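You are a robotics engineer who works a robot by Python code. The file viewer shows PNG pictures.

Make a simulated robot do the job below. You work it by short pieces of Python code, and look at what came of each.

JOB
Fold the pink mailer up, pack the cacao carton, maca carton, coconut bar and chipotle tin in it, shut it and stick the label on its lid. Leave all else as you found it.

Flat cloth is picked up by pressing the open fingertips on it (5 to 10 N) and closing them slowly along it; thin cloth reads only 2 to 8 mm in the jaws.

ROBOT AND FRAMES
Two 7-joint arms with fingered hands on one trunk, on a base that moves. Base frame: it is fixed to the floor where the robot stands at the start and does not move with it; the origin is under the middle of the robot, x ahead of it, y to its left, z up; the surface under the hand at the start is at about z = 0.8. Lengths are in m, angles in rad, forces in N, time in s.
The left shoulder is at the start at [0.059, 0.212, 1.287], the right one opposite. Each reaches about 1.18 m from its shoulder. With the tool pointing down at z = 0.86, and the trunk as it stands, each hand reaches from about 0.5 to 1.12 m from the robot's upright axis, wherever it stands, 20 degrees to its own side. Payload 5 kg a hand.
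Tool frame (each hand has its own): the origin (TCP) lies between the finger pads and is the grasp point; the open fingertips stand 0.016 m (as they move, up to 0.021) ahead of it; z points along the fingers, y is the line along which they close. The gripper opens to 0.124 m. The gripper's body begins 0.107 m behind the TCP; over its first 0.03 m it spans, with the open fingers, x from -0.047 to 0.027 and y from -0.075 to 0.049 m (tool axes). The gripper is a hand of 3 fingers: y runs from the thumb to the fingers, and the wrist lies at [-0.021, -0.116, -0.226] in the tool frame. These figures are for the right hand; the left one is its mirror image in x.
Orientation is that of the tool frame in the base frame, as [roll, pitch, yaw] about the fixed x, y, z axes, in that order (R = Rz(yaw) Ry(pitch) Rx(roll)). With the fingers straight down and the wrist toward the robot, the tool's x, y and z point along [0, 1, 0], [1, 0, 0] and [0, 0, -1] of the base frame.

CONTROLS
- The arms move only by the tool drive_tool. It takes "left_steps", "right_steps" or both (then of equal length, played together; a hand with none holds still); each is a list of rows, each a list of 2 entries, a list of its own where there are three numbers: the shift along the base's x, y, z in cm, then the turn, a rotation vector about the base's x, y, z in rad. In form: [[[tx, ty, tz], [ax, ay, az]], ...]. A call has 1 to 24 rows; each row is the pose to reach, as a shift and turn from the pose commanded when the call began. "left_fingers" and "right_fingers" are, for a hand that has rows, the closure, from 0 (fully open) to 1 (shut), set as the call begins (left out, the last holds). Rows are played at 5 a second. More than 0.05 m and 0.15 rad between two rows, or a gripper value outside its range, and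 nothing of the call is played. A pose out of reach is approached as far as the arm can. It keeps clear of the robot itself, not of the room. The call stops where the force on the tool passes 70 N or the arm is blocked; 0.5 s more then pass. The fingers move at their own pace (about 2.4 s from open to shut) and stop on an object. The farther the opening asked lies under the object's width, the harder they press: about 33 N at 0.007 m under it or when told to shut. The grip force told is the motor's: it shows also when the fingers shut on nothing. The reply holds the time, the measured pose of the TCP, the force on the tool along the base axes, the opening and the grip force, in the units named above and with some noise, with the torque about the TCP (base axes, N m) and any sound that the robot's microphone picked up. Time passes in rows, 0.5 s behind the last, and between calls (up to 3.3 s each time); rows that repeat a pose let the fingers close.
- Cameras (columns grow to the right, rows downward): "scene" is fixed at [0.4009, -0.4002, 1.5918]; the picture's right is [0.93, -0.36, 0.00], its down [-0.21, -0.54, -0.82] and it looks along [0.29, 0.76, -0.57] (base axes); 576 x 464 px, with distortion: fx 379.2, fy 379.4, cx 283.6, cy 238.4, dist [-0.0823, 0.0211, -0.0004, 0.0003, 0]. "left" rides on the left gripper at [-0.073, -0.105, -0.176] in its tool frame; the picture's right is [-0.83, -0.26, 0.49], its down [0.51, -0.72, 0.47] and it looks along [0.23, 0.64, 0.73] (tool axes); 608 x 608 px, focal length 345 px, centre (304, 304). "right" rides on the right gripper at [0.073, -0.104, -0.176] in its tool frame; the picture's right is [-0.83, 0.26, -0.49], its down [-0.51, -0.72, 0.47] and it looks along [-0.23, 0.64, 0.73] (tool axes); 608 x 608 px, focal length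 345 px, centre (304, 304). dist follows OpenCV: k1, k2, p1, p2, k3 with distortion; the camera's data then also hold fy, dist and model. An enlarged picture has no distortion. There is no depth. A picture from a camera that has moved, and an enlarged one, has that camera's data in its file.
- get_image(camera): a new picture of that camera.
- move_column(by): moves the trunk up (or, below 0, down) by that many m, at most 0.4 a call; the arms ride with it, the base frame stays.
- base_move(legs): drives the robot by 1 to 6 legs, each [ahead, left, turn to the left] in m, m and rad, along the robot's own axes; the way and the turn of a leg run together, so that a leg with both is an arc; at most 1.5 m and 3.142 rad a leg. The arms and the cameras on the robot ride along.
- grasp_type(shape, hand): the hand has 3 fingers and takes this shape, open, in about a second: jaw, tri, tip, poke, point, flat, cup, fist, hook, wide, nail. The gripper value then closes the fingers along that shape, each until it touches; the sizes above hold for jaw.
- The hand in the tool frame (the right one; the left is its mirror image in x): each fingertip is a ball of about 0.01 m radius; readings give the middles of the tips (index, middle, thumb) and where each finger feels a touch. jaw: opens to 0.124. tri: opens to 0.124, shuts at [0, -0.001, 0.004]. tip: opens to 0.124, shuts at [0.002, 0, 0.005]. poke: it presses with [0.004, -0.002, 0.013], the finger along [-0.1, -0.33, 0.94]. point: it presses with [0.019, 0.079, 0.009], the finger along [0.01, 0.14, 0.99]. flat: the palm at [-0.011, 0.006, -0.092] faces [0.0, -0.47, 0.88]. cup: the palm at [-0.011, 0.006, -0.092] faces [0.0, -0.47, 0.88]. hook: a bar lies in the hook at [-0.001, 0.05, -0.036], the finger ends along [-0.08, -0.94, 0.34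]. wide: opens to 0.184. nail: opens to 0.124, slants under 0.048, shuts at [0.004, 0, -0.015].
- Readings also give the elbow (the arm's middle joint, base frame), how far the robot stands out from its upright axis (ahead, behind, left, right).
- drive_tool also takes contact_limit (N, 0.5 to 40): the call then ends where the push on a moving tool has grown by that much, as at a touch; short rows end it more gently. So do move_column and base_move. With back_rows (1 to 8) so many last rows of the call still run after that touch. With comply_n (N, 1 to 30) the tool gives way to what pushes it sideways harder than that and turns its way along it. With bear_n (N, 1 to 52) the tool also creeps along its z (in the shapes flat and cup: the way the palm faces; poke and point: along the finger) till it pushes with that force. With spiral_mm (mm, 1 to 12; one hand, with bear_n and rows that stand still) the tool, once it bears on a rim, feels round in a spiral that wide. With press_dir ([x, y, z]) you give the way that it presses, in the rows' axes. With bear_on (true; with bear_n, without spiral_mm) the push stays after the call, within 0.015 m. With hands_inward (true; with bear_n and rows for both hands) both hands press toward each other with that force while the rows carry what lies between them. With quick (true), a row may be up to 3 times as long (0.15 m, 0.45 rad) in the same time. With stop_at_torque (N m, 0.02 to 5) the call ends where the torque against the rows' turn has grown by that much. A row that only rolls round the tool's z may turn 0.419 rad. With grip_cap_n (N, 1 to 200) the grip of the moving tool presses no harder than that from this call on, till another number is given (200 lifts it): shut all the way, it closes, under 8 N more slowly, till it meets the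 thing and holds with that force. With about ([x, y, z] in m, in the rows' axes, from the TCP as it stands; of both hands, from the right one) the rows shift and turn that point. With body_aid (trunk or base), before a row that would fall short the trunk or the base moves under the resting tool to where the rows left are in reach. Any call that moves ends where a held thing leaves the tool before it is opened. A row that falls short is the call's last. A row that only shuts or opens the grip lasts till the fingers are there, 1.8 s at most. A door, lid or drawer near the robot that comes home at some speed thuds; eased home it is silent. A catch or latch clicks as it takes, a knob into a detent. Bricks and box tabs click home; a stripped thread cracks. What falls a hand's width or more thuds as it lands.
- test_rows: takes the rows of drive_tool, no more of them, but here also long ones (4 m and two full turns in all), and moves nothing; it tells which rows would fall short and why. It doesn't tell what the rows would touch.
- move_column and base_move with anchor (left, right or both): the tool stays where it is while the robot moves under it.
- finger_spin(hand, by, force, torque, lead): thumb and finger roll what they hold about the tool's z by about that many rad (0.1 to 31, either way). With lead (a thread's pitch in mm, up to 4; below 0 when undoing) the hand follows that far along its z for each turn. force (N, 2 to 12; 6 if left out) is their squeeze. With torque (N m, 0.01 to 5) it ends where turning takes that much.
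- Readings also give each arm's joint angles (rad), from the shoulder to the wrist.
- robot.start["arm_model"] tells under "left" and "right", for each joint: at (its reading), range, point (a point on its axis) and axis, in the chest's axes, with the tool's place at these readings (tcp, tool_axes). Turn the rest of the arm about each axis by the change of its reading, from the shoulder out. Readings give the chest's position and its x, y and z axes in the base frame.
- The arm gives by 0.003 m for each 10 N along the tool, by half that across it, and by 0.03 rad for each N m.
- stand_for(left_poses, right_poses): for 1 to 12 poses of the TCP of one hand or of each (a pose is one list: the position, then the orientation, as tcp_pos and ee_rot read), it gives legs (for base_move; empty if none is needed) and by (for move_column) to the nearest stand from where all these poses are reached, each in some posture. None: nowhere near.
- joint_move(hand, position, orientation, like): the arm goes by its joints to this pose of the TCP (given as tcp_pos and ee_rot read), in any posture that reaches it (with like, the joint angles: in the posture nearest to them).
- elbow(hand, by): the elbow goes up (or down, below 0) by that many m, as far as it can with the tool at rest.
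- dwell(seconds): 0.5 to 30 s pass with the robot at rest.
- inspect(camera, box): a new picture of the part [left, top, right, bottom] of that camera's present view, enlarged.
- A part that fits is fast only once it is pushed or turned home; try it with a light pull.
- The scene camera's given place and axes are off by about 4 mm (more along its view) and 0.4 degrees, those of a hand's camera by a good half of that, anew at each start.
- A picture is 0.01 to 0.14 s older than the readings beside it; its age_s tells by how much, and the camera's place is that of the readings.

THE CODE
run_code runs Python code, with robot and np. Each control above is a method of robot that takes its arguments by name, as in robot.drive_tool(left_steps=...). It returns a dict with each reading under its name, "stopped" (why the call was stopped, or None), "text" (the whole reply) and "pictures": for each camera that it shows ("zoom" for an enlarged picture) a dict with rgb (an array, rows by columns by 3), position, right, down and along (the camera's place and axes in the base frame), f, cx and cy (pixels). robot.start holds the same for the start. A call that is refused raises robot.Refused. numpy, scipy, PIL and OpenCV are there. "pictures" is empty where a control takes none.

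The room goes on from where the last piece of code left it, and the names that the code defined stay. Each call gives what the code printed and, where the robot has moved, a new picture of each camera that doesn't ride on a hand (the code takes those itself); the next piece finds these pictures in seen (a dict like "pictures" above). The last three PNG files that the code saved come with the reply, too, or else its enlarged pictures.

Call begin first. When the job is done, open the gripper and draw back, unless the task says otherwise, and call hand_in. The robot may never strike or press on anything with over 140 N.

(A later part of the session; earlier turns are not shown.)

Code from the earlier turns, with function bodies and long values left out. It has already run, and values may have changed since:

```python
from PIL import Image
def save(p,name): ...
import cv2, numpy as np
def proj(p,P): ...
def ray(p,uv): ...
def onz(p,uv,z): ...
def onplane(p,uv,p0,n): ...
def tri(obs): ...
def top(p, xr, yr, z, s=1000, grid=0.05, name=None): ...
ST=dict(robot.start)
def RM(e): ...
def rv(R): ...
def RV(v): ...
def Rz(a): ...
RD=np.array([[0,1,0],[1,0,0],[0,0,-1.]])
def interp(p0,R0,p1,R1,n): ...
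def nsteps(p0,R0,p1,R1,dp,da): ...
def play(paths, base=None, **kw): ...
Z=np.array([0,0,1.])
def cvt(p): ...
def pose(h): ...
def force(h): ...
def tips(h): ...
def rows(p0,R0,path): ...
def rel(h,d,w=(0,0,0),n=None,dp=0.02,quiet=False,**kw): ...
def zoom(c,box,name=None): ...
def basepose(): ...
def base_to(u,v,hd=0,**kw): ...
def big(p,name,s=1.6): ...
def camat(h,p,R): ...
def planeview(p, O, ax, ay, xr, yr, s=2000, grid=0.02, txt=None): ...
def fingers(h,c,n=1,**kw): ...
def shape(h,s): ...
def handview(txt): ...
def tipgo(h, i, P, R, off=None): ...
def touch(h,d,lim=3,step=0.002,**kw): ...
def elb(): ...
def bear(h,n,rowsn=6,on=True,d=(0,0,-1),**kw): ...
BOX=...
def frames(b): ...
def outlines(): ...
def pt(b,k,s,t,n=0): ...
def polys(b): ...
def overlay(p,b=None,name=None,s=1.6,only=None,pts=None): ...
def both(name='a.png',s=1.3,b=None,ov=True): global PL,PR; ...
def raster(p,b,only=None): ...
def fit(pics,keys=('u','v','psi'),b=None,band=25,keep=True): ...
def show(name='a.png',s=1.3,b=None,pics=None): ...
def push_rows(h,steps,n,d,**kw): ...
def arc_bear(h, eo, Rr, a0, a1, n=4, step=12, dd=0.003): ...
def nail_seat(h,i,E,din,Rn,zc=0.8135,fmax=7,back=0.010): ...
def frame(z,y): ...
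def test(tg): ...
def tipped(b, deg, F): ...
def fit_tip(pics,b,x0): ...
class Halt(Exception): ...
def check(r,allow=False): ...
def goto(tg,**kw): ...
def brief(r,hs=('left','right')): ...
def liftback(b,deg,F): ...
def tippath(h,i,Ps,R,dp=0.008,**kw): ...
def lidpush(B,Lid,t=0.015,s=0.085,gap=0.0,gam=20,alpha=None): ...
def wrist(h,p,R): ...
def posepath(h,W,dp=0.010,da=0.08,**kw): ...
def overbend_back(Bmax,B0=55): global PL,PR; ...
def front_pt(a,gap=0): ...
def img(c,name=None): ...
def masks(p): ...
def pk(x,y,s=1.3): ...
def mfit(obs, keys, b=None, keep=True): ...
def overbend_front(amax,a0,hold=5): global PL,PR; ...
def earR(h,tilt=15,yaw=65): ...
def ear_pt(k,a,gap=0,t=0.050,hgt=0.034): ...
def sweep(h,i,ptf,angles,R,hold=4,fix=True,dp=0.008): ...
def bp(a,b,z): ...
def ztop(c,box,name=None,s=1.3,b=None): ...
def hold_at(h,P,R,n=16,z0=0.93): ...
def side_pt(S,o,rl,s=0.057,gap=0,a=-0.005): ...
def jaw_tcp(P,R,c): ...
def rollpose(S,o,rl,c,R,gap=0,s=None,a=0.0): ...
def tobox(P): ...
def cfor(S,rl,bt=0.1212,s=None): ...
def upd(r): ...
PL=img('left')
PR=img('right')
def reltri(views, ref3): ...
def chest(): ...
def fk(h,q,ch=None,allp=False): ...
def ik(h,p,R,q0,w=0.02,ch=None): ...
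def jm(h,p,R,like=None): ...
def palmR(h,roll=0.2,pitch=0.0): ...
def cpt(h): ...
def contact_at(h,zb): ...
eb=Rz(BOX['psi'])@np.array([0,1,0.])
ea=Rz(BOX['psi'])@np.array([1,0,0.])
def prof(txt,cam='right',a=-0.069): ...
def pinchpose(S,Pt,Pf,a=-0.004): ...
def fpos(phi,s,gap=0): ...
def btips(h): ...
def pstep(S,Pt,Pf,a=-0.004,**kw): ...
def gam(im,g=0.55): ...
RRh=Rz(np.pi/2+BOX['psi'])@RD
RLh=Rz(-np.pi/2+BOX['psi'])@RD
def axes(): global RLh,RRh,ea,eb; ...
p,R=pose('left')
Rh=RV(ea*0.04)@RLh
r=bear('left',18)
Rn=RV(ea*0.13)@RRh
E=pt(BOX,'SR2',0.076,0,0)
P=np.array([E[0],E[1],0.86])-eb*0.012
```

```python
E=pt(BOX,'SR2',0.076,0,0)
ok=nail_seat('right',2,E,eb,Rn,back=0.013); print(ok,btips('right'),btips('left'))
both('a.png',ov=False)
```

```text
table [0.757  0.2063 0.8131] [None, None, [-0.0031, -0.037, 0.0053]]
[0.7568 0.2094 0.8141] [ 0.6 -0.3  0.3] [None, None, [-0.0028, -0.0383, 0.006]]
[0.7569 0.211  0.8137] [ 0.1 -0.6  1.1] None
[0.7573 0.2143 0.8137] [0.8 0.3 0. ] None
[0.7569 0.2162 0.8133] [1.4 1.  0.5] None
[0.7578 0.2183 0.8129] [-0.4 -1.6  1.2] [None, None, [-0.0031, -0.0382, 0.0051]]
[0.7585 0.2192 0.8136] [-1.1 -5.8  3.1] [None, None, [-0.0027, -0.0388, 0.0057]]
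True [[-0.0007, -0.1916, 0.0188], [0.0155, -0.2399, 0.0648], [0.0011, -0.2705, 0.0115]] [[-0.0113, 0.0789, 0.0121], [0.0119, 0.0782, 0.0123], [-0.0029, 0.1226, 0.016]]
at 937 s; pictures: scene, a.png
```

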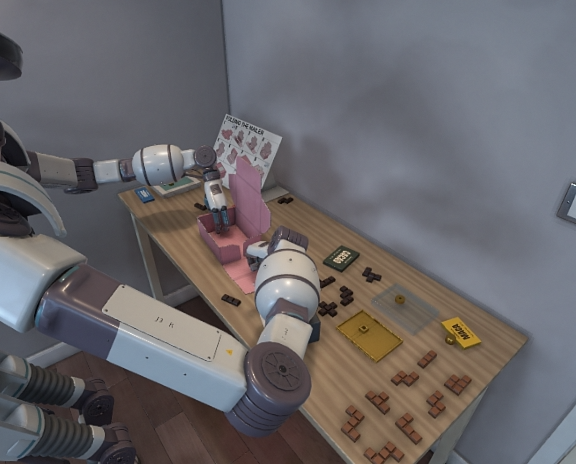

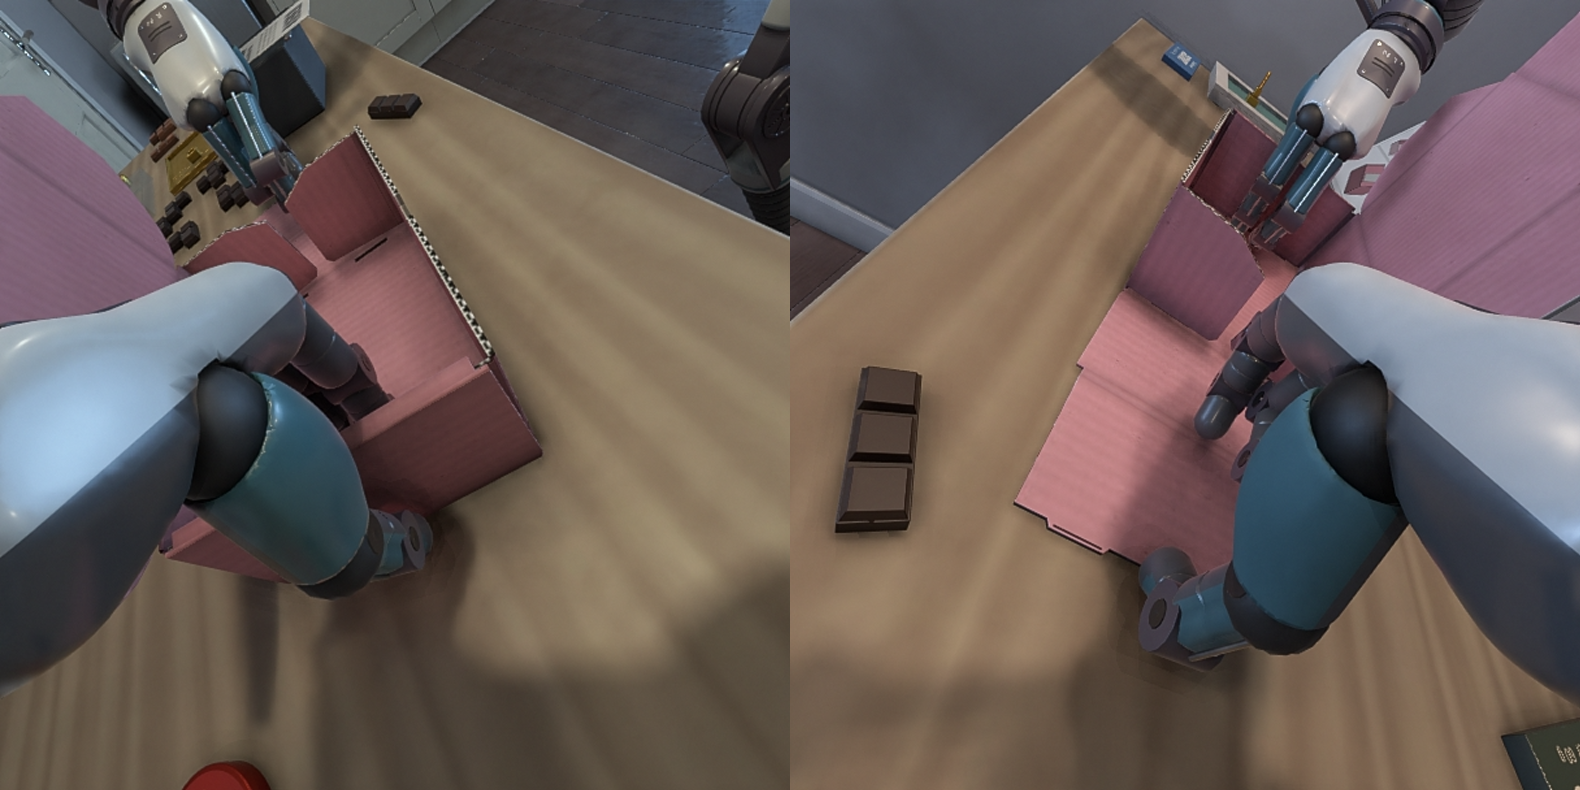

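```python
r=arc_bear('right',-eb,0.080,0,56,n=7,step=12)
print(btips('right'))
both('a.png',ov=False)
```

```text
12 [[0.7674, 0.2973, 0.8358], [0.7586, 0.2194, 0.8286]] [-1.1 -9.2  2.6] [None, None, [-0.0031, -0.0371, 0.0037]] None
24 [[0.7688, 0.3026, 0.8537], [0.76, 0.2247, 0.8465]] [-1.8 -6.1  2. ] [None, None, [-0.0045, -0.0369, 0.0058]] None
36 [[0.77, 0.3106, 0.8688], [0.7611, 0.2338, 0.8614]] [ 0.5 -7.9  4. ] [None, None, [-0.0042, -0.0373, 0.005]] None
48 [[0.7709, 0.3223, 0.8826], [0.7619, 0.2455, 0.8752]] [-0.8 -5.7  4.4] [None, None, [-0.0033, -0.0372, 0.0047]] None
56 [[0.7723, 0.3319, 0.889], [0.7633, 0.2536, 0.8821]] [-0.2 -4.7  4.1] [None, None, [-0.0035, -0.0372, 0.005]] None
[[-0.0002, -0.157, 0.0869], [0.016, -0.2052, 0.133], [0.0012, -0.2357, 0.08]]
at 945 s; pictures: scene, a.png
```

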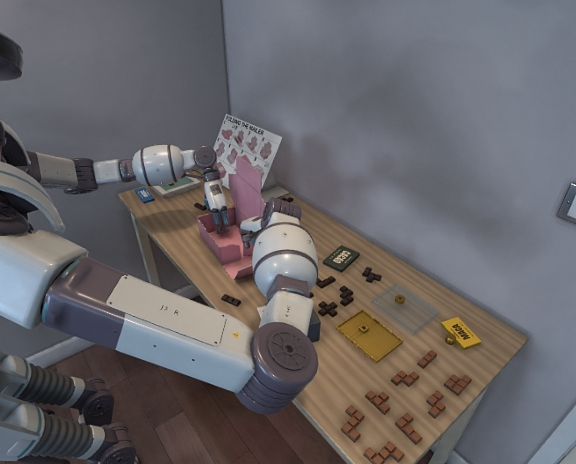

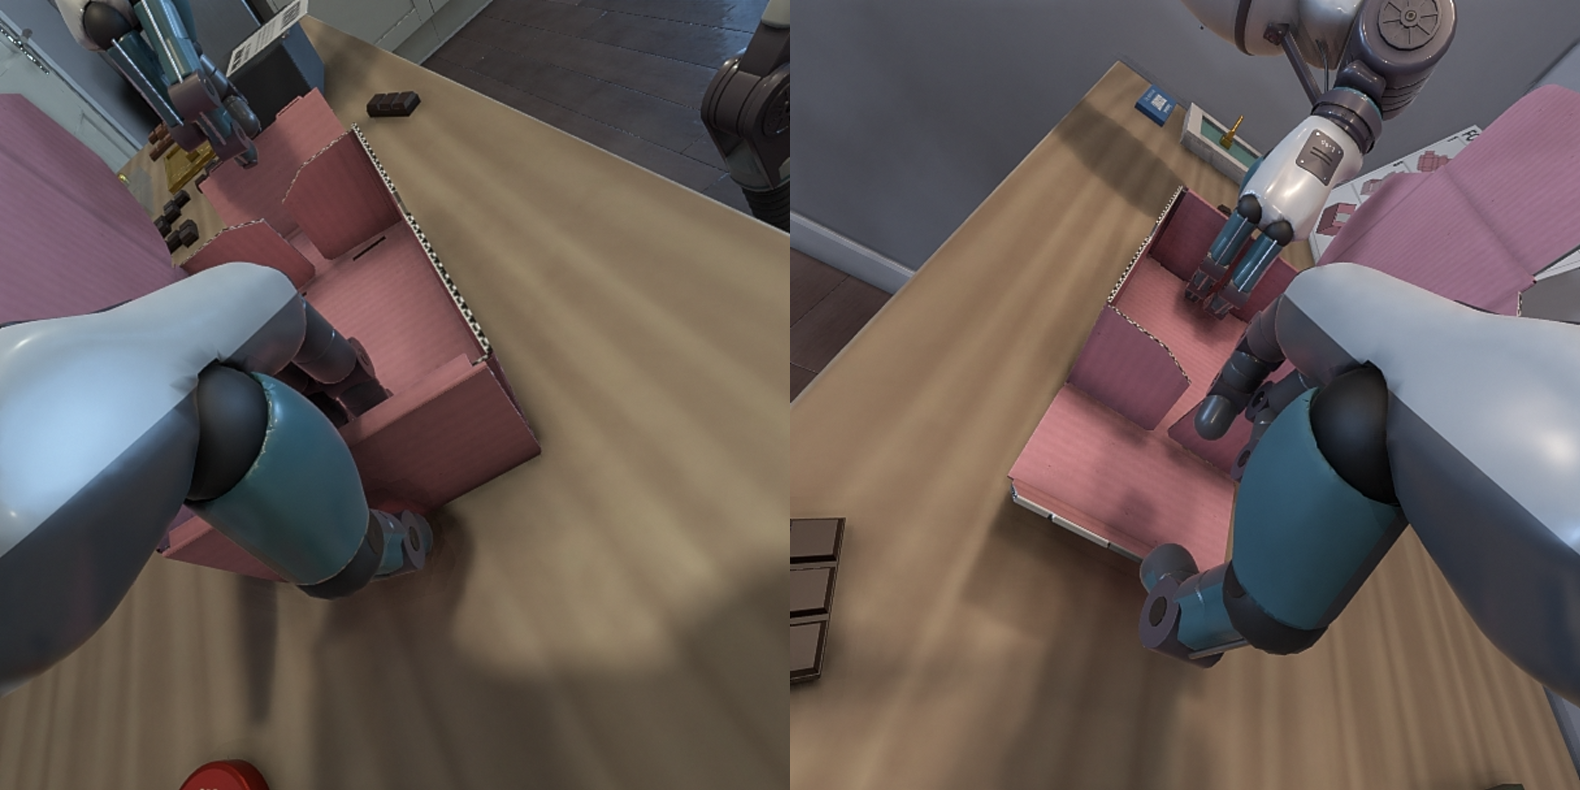

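```python
upd(robot.dwell(seconds=2.0))
rel('right',(-eb*np.cos(np.radians(50))+Z*np.sin(np.radians(50)))*0.022,n=5,quiet=True)
Rn2=RV(ea*0.3)@RRh
P=bp(0,-0.295,0.075)
goto({'right':(tipgo('right',2,P,Rn2),Rn2)}); print(btips('right')); elb()
both('a.png',ov=False); BOX.update(SR=0,SR1=10,SR2=20); fit([PL,PR],('u','v','psi','SR2')); show('a.png')
print(fk('right',ST['right_joint angles'],allp=True)[2].round(3))
```

```text
t=949.0
  right p [0.7604 0.2362 0.8795] z [ 0.03  0.29 -0.96] y [0.12 0.95 0.29] F [-0.2 -0.   0.6] w 0.0582 gf 0.0
[[-0.0019, -0.2182, 0.0937], [0.0153, -0.2735, 0.1306], [-0.0002, -0.2937, 0.073]]
elbows [0.432 0.86  1.042] [ 0.431 -0.236  1.064]
fit {'u': 0.7941, 'v': 0.4877, 'psi': -0.1329, 'SR2': 12.7765}
[[ 0.179  0.192  1.282]
 [ 0.179  0.108  1.282]
 [ 0.246 -0.001  1.216]
 [ 0.431 -0.236  1.061]
 [ 0.553 -0.156  1.05 ]
 [ 0.761  0.06   1.061]
 [ 0.767  0.104  1.028]]
at 949 s; pictures: scene, a.png
```

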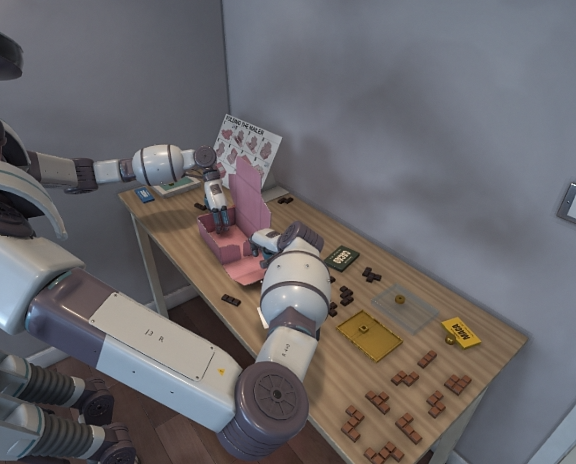

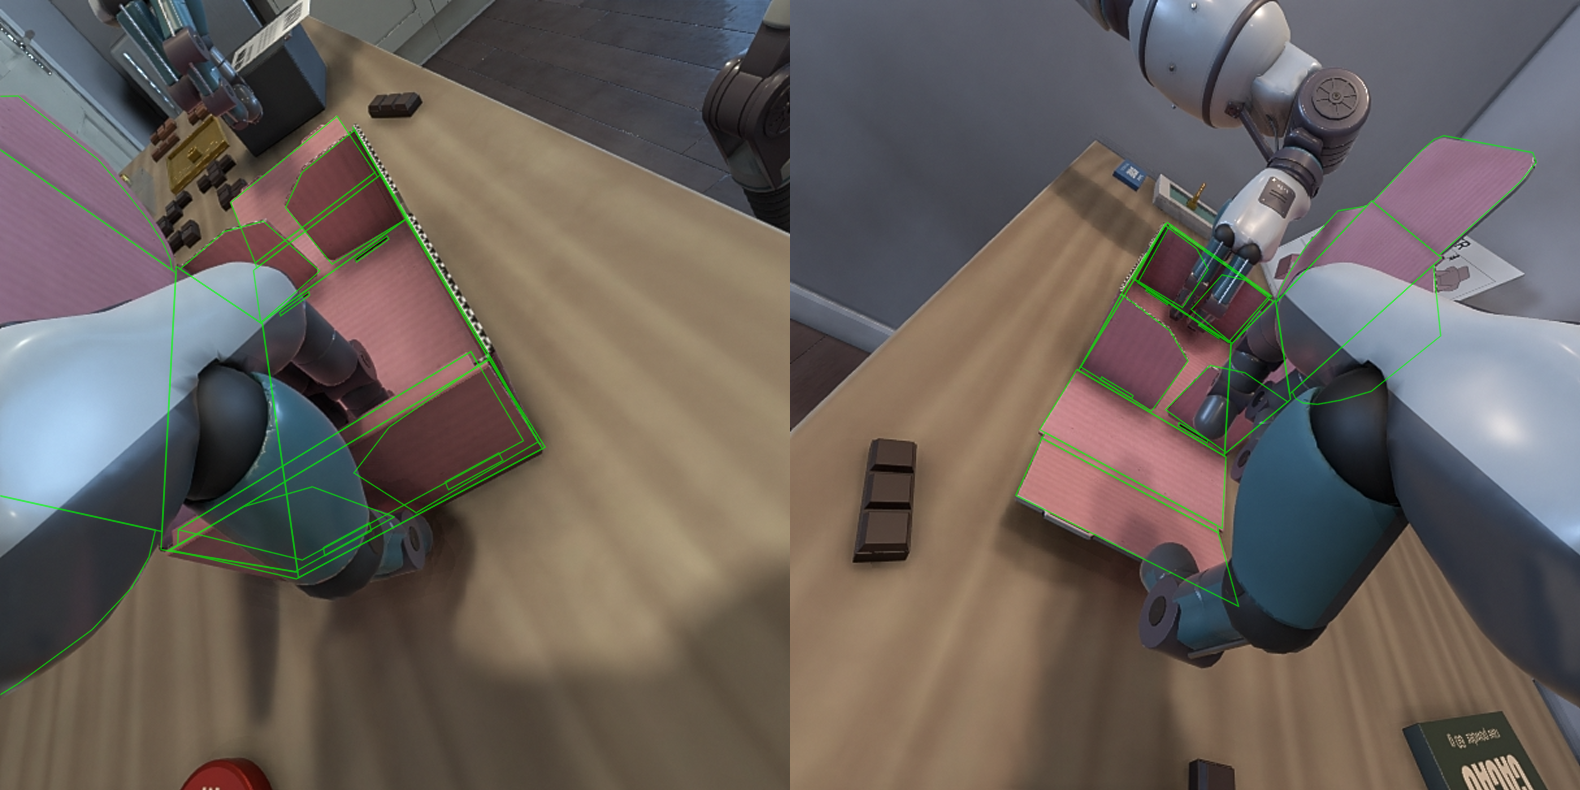

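```python
Rn2=RV(ea*0.33)@RRh
off=np.array(ST['right_fingertips'][2])
goto({'right':(tipgo('right',2,bp(0,-0.290,0.030),Rn2),Rn2)},quiet=True)
goto({'right':(tipgo('right',2,bp(0,-0.288,0.0145),Rn2),Rn2)},dp=0.004,contact_limit=5); print(btips('right')); elb()
goto({'right':(tipgo('right',2,bp(0,-0.252,0.0145),Rn2),Rn2)},dp=0.004,contact_limit=5); print(btips('right'))
Ps=[side_pt('R',o,23,s=0.062,a=0) for o in (6,12,18)]
print([tobox(P).round(3) for P in Ps])
tippath('right',2,Ps,Rn2,dp=0.004); print(btips('right'))
both('a.png',ov=False)
```

```text
t=951.4
  right p [0.761  0.2412 0.823 ] z [ 0.04  0.32 -0.95] y [0.13 0.94 0.32] F [ 0.3 -0.5  0.5] w 0.0582 gf 0.0
[[-0.0025, -0.2141, 0.0383], [0.0141, -0.2707, 0.0735], [-0.0014, -0.2889, 0.0152]]
elbows [0.432 0.86  1.042] [ 0.419 -0.225  1.031]
t=953.9
  right p [0.7678 0.2769 0.8226] z [ 0.05  0.32 -0.95] y [0.13 0.94 0.32] F [ 0.4 -0.7 -0.9] w 0.0582 gf 0.1
[[0.0011, -0.1771, 0.0393], [0.016, -0.2344, 0.0732], [0.0008, -0.2525, 0.0148]]
[array([-0.   , -0.252,  0.03 ]), array([ 0.   , -0.248,  0.045]), array([-0.   , -0.243,  0.059])]
t=956.7
  right p [0.7665 0.2863 0.8668] z [ 0.05  0.32 -0.95] y [0.13 0.94 0.32] F [ 0.6  0.5 -0.8] w 0.0581 gf 0.0
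  + right_touch: [None, None, [0.0015, -0.0307, -0.0127]]
[[-0.003, -0.1679, 0.0832], [0.0134, -0.2252, 0.1174], [-0.0014, -0.2437, 0.0601]]
at 957 s; pictures: scene, a.png
```

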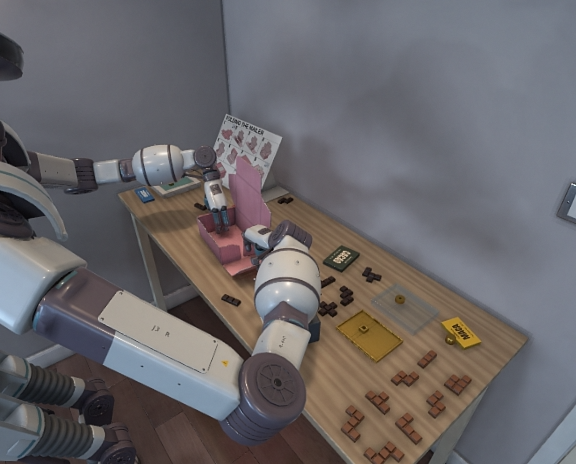

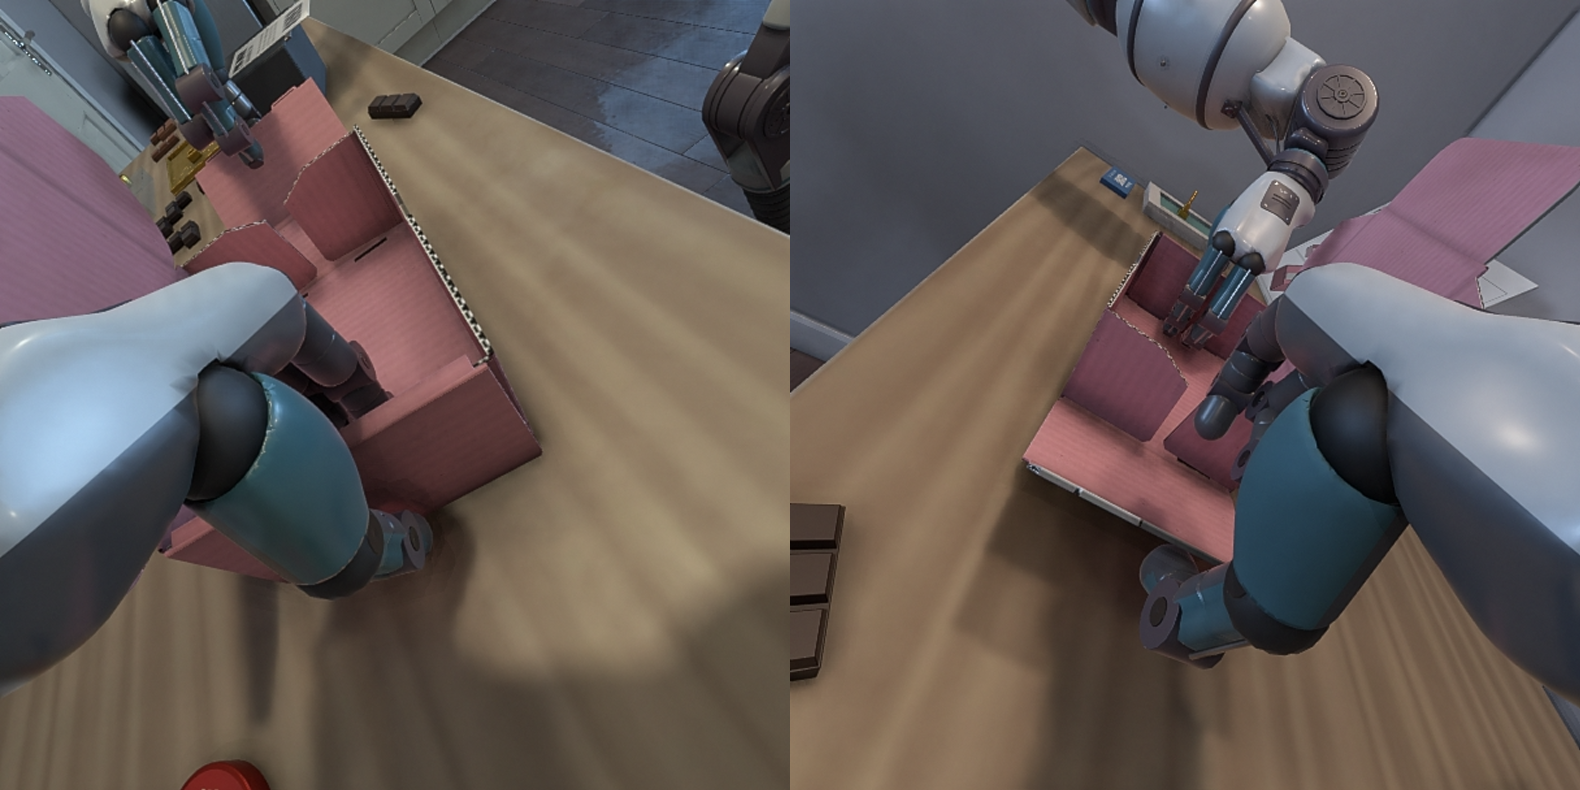

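```python
for grp in ([(26,30),(34,30),(42,30)],[(50,30),(58,30),(66,30)],[(74,30),(82,30),(90,32),(90,42)]):
    Ps=[side_pt('R',o,rl,s=0.054,a=0) for o,rl in grp]
    tippath('right',2,Ps,Rn2,dp=0.005); print(btips('right'))
upd(robot.dwell(seconds=3.0))
both('a.png',ov=False)
```

```text
t=960.0
  right p [0.7741 0.3325 0.9109] z [ 0.05  0.32 -0.95] y [0.13 0.94 0.32] F [-0.  -0.7  0.6] w 0.0579 gf 0.0
  + right_touch: [None, None, [0.0011, -0.0314, -0.0067]]
[[-0.0001, -0.1208, 0.1267], [0.0149, -0.1784, 0.1615], [-0.0001, -0.1983, 0.1028]]
t=963.1
  right p [0.7828 0.3832 0.9423] z [ 0.05  0.32 -0.95] y [0.13 0.94 0.32] F [ 0.2 -0.4  0. ] w 0.0578 gf 0.1
  + right_touch: [None, None, [0.0002, -0.0332, 0.0003]]
[[0.0006, -0.0701, 0.1586], [0.0168, -0.1271, 0.1929], [0.0014, -0.1443, 0.1351]]
t=966.8
  right p [0.7884 0.4499 0.94  ] z [ 0.04  0.32 -0.95] y [0.12 0.94 0.32] F [-0.  -0.4  1.6] w 0.0583 gf 0.0
  + right_touch: [None, None, [-0.0039, -0.0377, 0.0058]]
[[-0.0029, -0.0033, 0.1563], [0.0137, -0.0601, 0.1905], [-0.0012, -0.0775, 0.1333]]
at 970 s; pictures: scene, a.png
```

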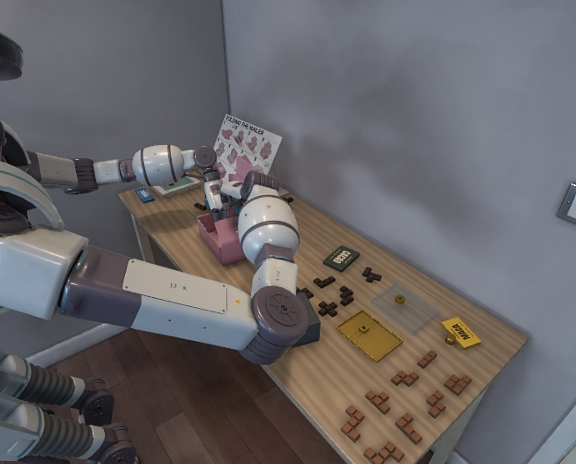

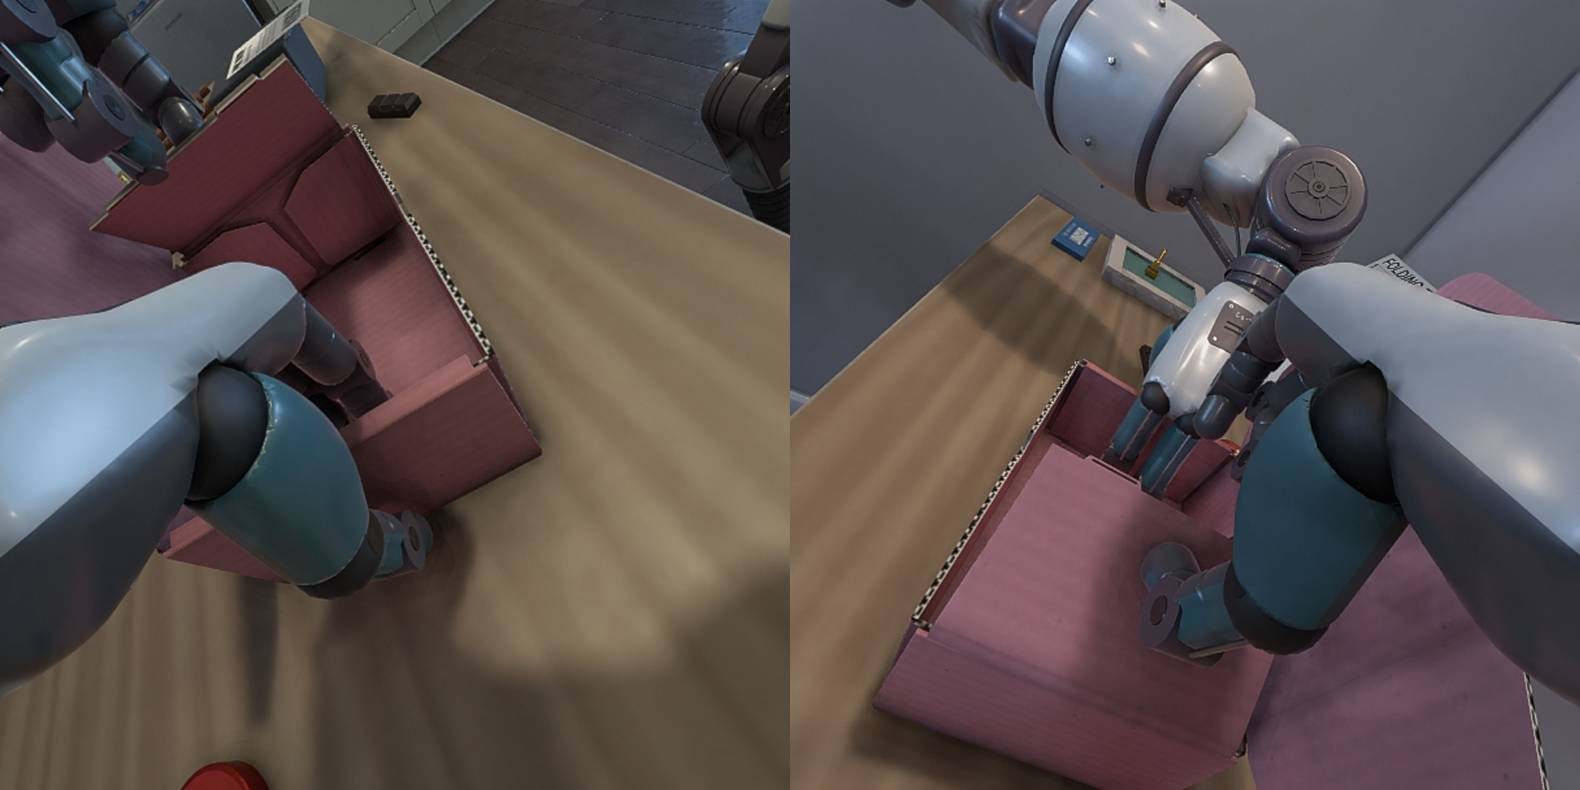

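```python
Ps=[side_pt('R',90,rl,s=0.056,a=0) for rl in (52,62,68)]
tippath('right',2,Ps,Rn2,dp=0.004,contact_limit=8); print(btips('right'))
upd(robot.dwell(seconds=2.0))
Ps=[side_pt('R',90,45,s=0.06,a=0),bp(0,-0.11,0.16),bp(0,-0.15,0.18),bp(0,-0.23,0.17)]
tippath('right',2,Ps,Rn2,dp=0.01)
shape('right','jaw')
both('a.png',ov=False); BOX.update(SR=68,SR1=20,SR2=22); fit([PL,PR],('SR','SR2')); show('a.png')
```

```text
t=971.9
  right p [0.794  0.4716 0.9235] z [ 0.04  0.32 -0.95] y [0.13 0.94 0.32] F [-0.2 -0.8  1. ] w 0.0584 gf 0.1
  + right_touch: [None, None, [-0.0036, -0.0365, 0.0047]]
[[0.0012, 0.0191, 0.1395], [0.0162, -0.0379, 0.1741], [0.0021, -0.0563, 0.116]]
t=979.3
  right p [0.7691 0.3004 0.9783] z [ 0.04  0.32 -0.95] y [0.13 0.94 0.33] F [-0.2  0.3 -0.4] w 0.0581 gf 0.0
fit {'SR': 72.4766, 'SR2': 15.0391}
at 981 s; pictures: scene, a.png
```

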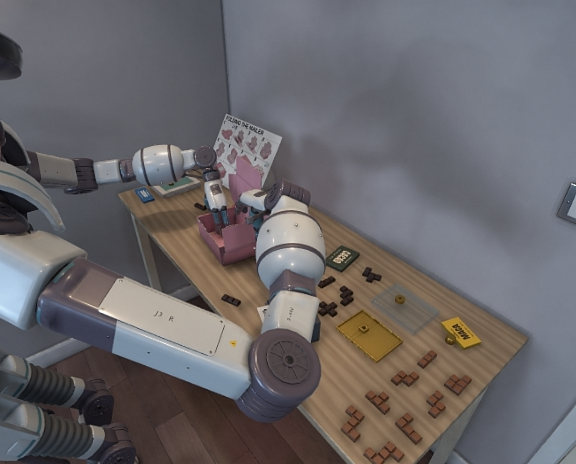

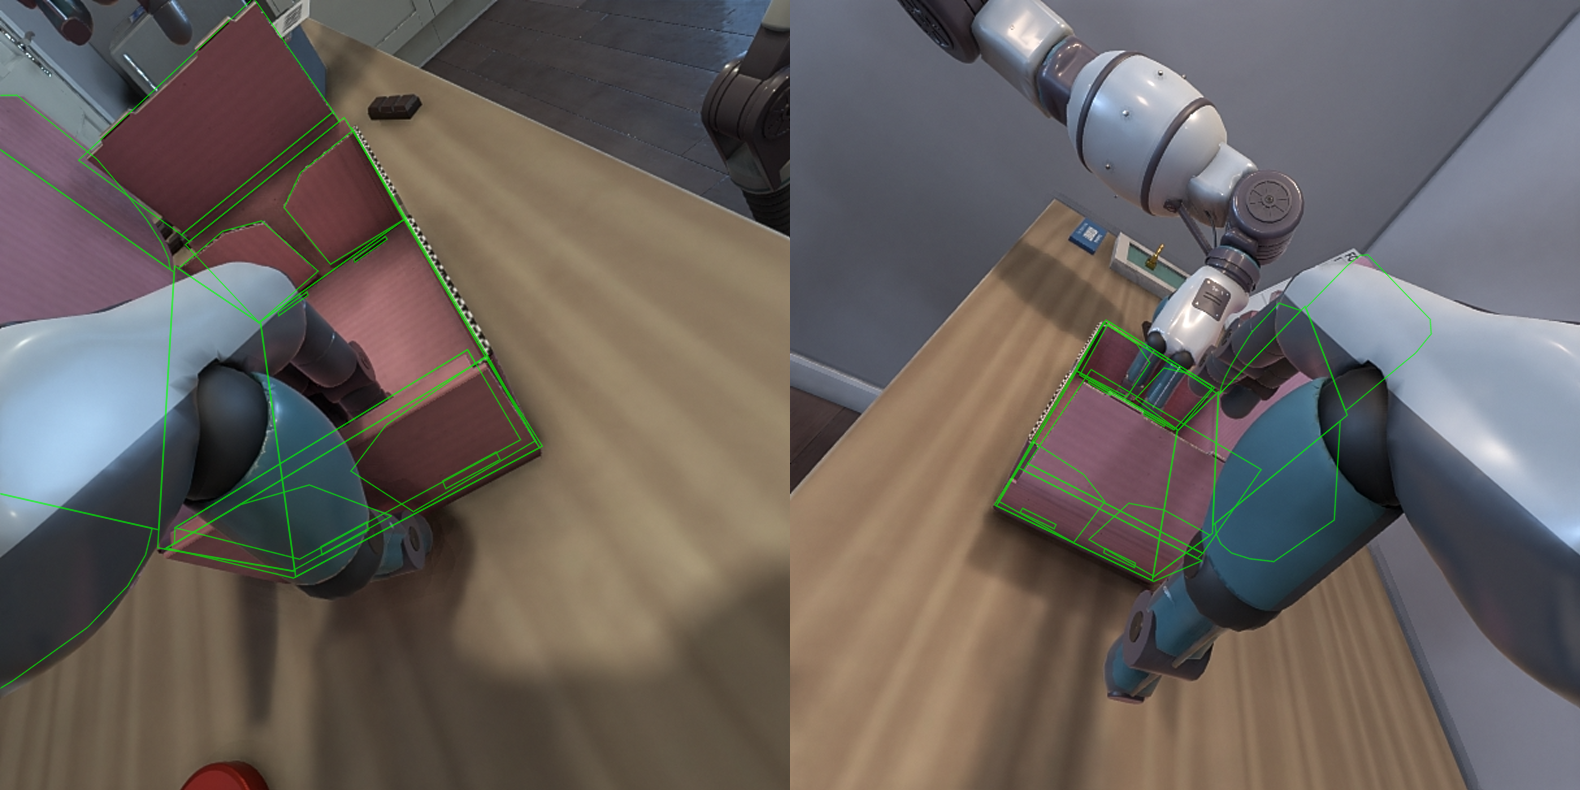

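```python
def sp(o,rl,s): 
    q=tobox(side_pt('R',o,rl,s=s,a=0)); return np.array([-q[1],q[2]])
d0=np.array([0.083,-0.056])
f=sp(70,40,0.062)+[0.018,0.004]
p,R,c=pinchpose('R',f+d0,f,a=0.004); print(c)
goto({'right':(p,R)},right_fingers=c,grip_cap_n=40); elb()
W=[pinchpose('R',f+d0,f,a=0.004)[:2] for f in [sp(70,40,0.062),sp(80,46,0.062),sp(88,54,0.062),sp(90,64,0.062),sp(90,72,0.063)]]
posepath('right',W,dp=0.005); print(btips('right'))
pstep('R',(0.118,0.060),sp(90,80,0.065),a=0.004)
pstep('R',(0.115,0.060),sp(90,92,0.066),a=0.004)
both('a.png',ov=False)
```

```text
0.3526429107926514
t=984.0
  right p [0.7733 0.3013 0.9234] z [ 0.07  0.56 -0.83] y [0.1  0.82 0.56] F [0.4 0.6 0.3] w 0.0863 gf 0.1
elbows [0.432 0.861 1.039] [ 0.43  -0.205  1.017]
t=989.5
  right p [0.787  0.3963 0.8924] z [ 0.07  0.55 -0.83] y [0.11 0.82 0.56] F [-0.5 -0.5  0.9] w 0.0793 gf 0.1
  + right_touch: [None, [-0.0096, 0.0501, 0.0168], None]
[[-0.0044, -0.0475, 0.1136], [0.0208, -0.0468, 0.1134], [0.005, -0.1314, 0.0591]]
c 0.44 [[-0.0467, 0.102], [-0.0455, 0.1019], [-0.1177, 0.0611]] [ 0.4 -1.8  1.7] 0.0 [False, True, True]
c 0.48 [[-0.0396, 0.091], [-0.0399, 0.0919], [-0.1163, 0.0609]] [-1.9 -4.3  2.9] 1.1 [False, True, True]
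at 992 s; pictures: scene, a.png
```

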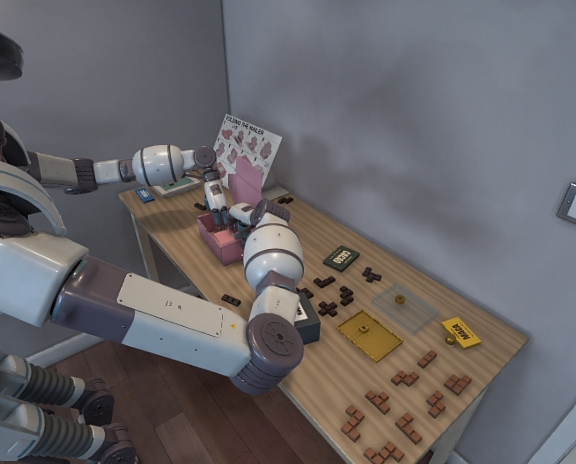

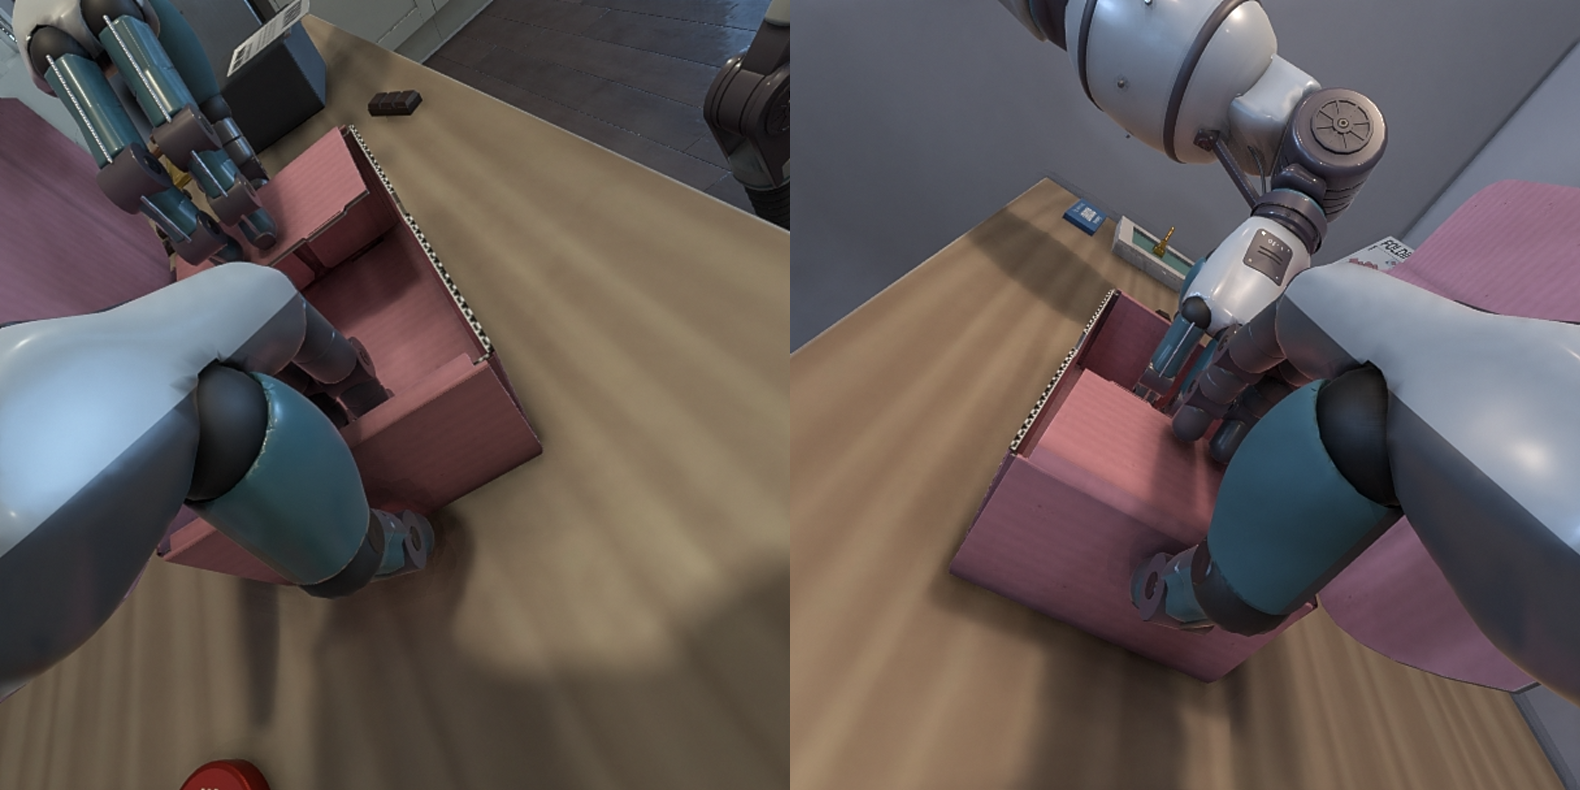

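```python
for rl,s in ((104,0.066),(116,0.066),(128,0.066),(138,0.066)):
    pstep('R',(0.1155,0.060),sp(90,rl,s),a=0.004)
both('a.png',ov=False)
c=proj(PL,bp(-0.069,-0.104,0.076))[0]; za=zoom('left',[c[0]-22,c[1]-22,c[0]+22,c[1]+22])
c=proj(PR,bp(-0.069,-0.104,0.076))[0]; zb=zoom('right',[c[0]-40,c[1]-40,c[0]+40,c[1]+40])
Image.fromarray(np.hstack([gam(za['rgb'],0.7),gam(zb['rgb'],0.7)])).save('z.png'); print(tobox(PL['position']),tobox(PR['position']))
```

```text
c 0.50 [[-0.0339, 0.0765], [-0.0335, 0.0769], [-0.1153, 0.0595]] [ 0.1 -2.3  2.7] 0.0 [False, True, True]
c 0.53 [[-0.0435, 0.0628], [-0.0421, 0.0631], [-0.1148, 0.0614]] [-0.1 -2.9  1. ] 1.8 [False, True, True]
c 0.57 [[-0.0451, 0.0478], [-0.0435, 0.0476], [-0.1182, 0.0586]] [0.4 0.2 0.7] 0.1 [False, True, False]
c 0.60 [[-0.0553, 0.0386], [-0.0511, 0.0374], [-0.1151, 0.0593]] [ 0.  -2.7  1.8] 2.1 [True, True, True]
[-0.0753  0.1992  0.1964] [-0.0693 -0.1296  0.252 ]
at 997 s; pictures: scene, a.png, z.png
```

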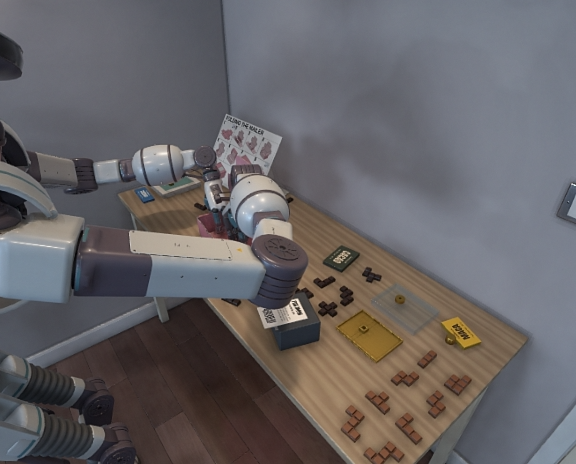

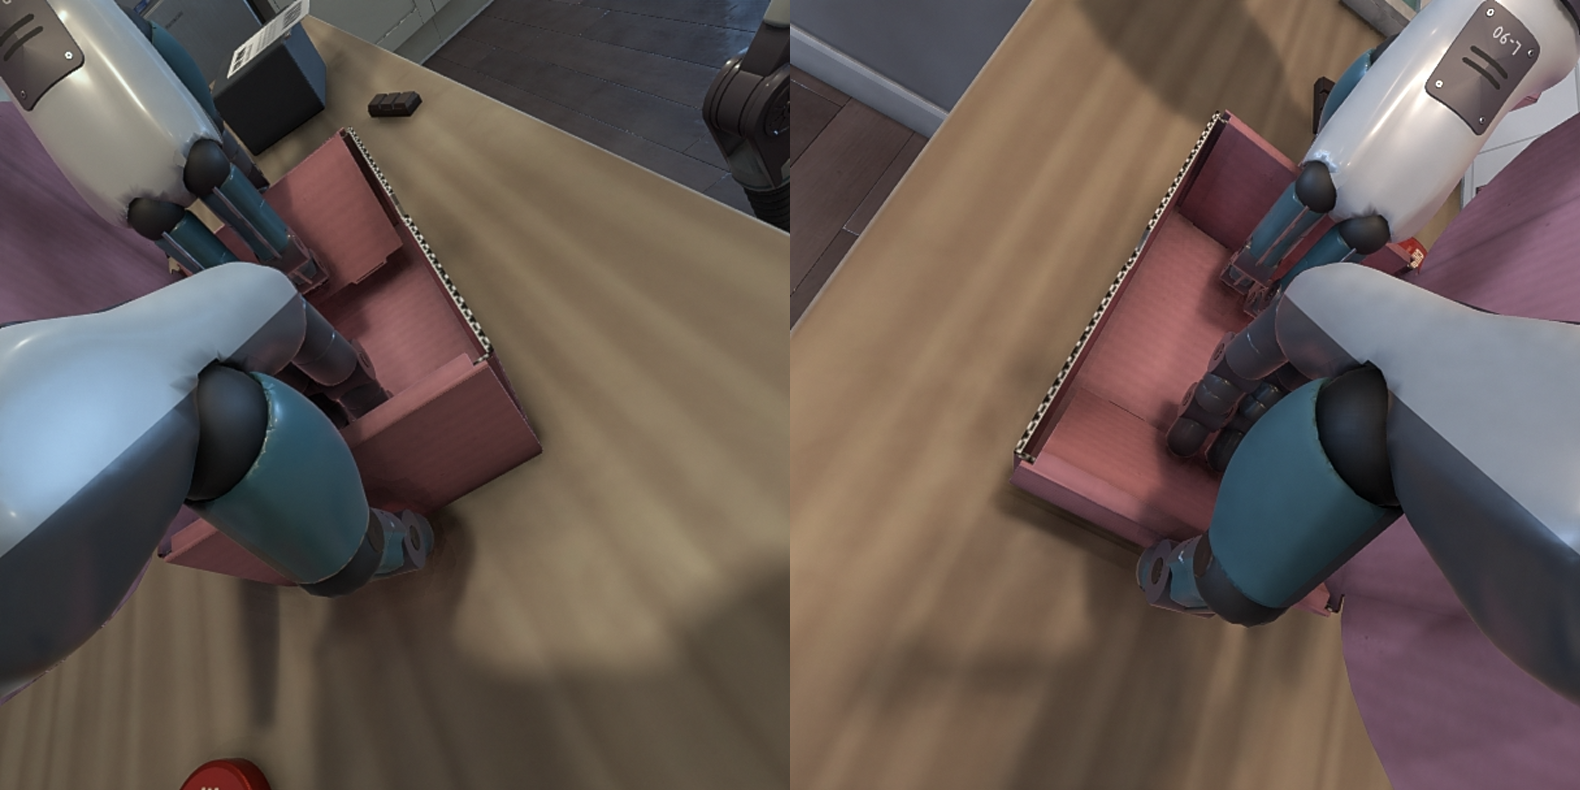

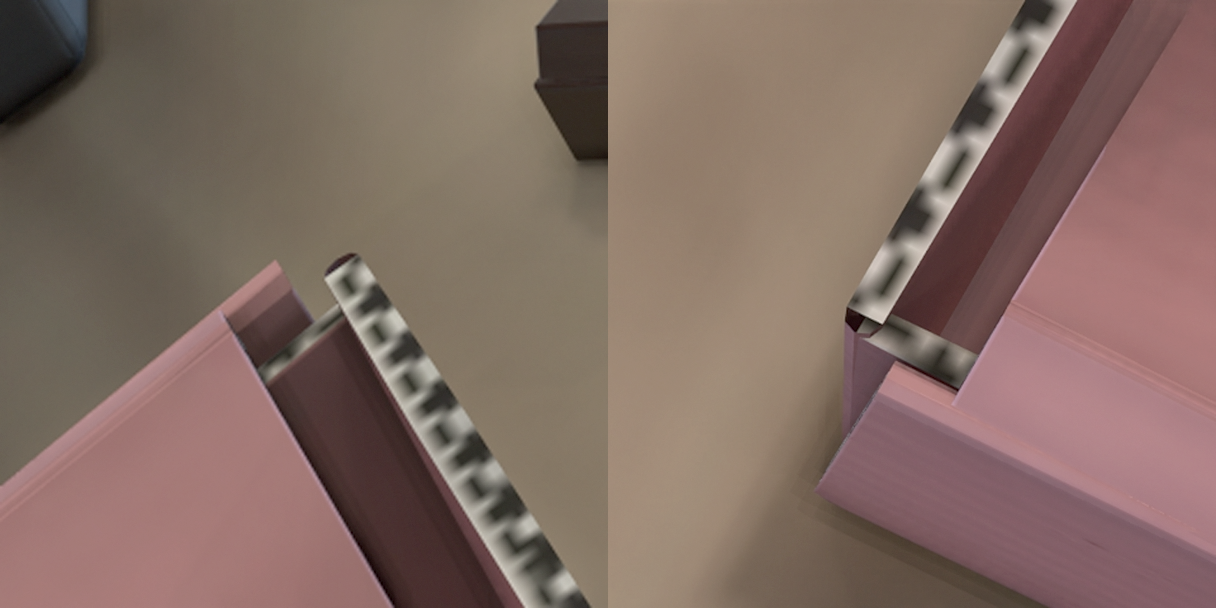

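```python
for phi,s in ((58,0.063),(68,0.061),(78,0.060)):
    f=fpos(phi,s); pstep('R',(0.1175,f[1]+(0.1175-f[0])*0.27),f,a=0.004)
r=rel('right',-eb*0.002,n=8,right_fingers=1.0); print(btips('right'))
c=proj(PL,bp(-0.04,-0.10,0.004))[0]; za=zoom('left',[c[0]-22,c[1]-22,c[0]+22,c[1]+22])
r=rel('right',Z*0.004,n=5,right_fingers=0.7); print(btips('right'))
zb=zoom('left',[c[0]-22,c[1]-22,c[0]+22,c[1]+22])
Image.fromarray(np.hstack([gam(za['rgb']),gam(zb['rgb'])])).save('z.png'); both('a.png',ov=False)
```

```text
c 0.67 [[-0.0694, 0.0378], [-0.0642, 0.0361], [-0.1152, 0.0503]] [-0.9 -7.5  6.8] 4.8 [True, False, True]
c 0.75 [[-0.0768, 0.028], [-0.0722, 0.0261], [-0.116, 0.0381]] [-0.8 -5.2  5. ] 4.6 [True, False, True]
c 0.83 [[-0.0898, 0.0298], [-0.0869, 0.0309], [-0.1147, 0.0367]] [ -3.9 -14.2  12.3] 21.5 [True, False, True]
t=1002.5
  right p [0.7857 0.3911 0.8364] z [-0.04 -0.25 -0.97] y [ 0.13  0.96 -0.25] F [-1.7 -7.4 10.5] w 0.0143 gf 33.2
  + right_touch: [[0.0067, 0.0022, 0.0037], [-0.0157, 0.0033, 0.0037], [0.0001, -0.0084, 0.0004]]
[[-0.0027, -0.0893, 0.0306], [0.0208, -0.0874, 0.0304], [0.0046, -0.1124, 0.0359]]
t=1005.0
  right p [0.7857 0.3914 0.835 ] z [-0.04 -0.25 -0.97] y [ 0.12  0.96 -0.25] F [-0.4 -0.2  0.1] w 0.0382 gf 0.2
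[[-0.0042, -0.0705, 0.0215], [0.0202, -0.0707, 0.0206], [0.0049, -0.1266, 0.0376]]
at 1005 s; pictures: scene, z.png, a.png
```

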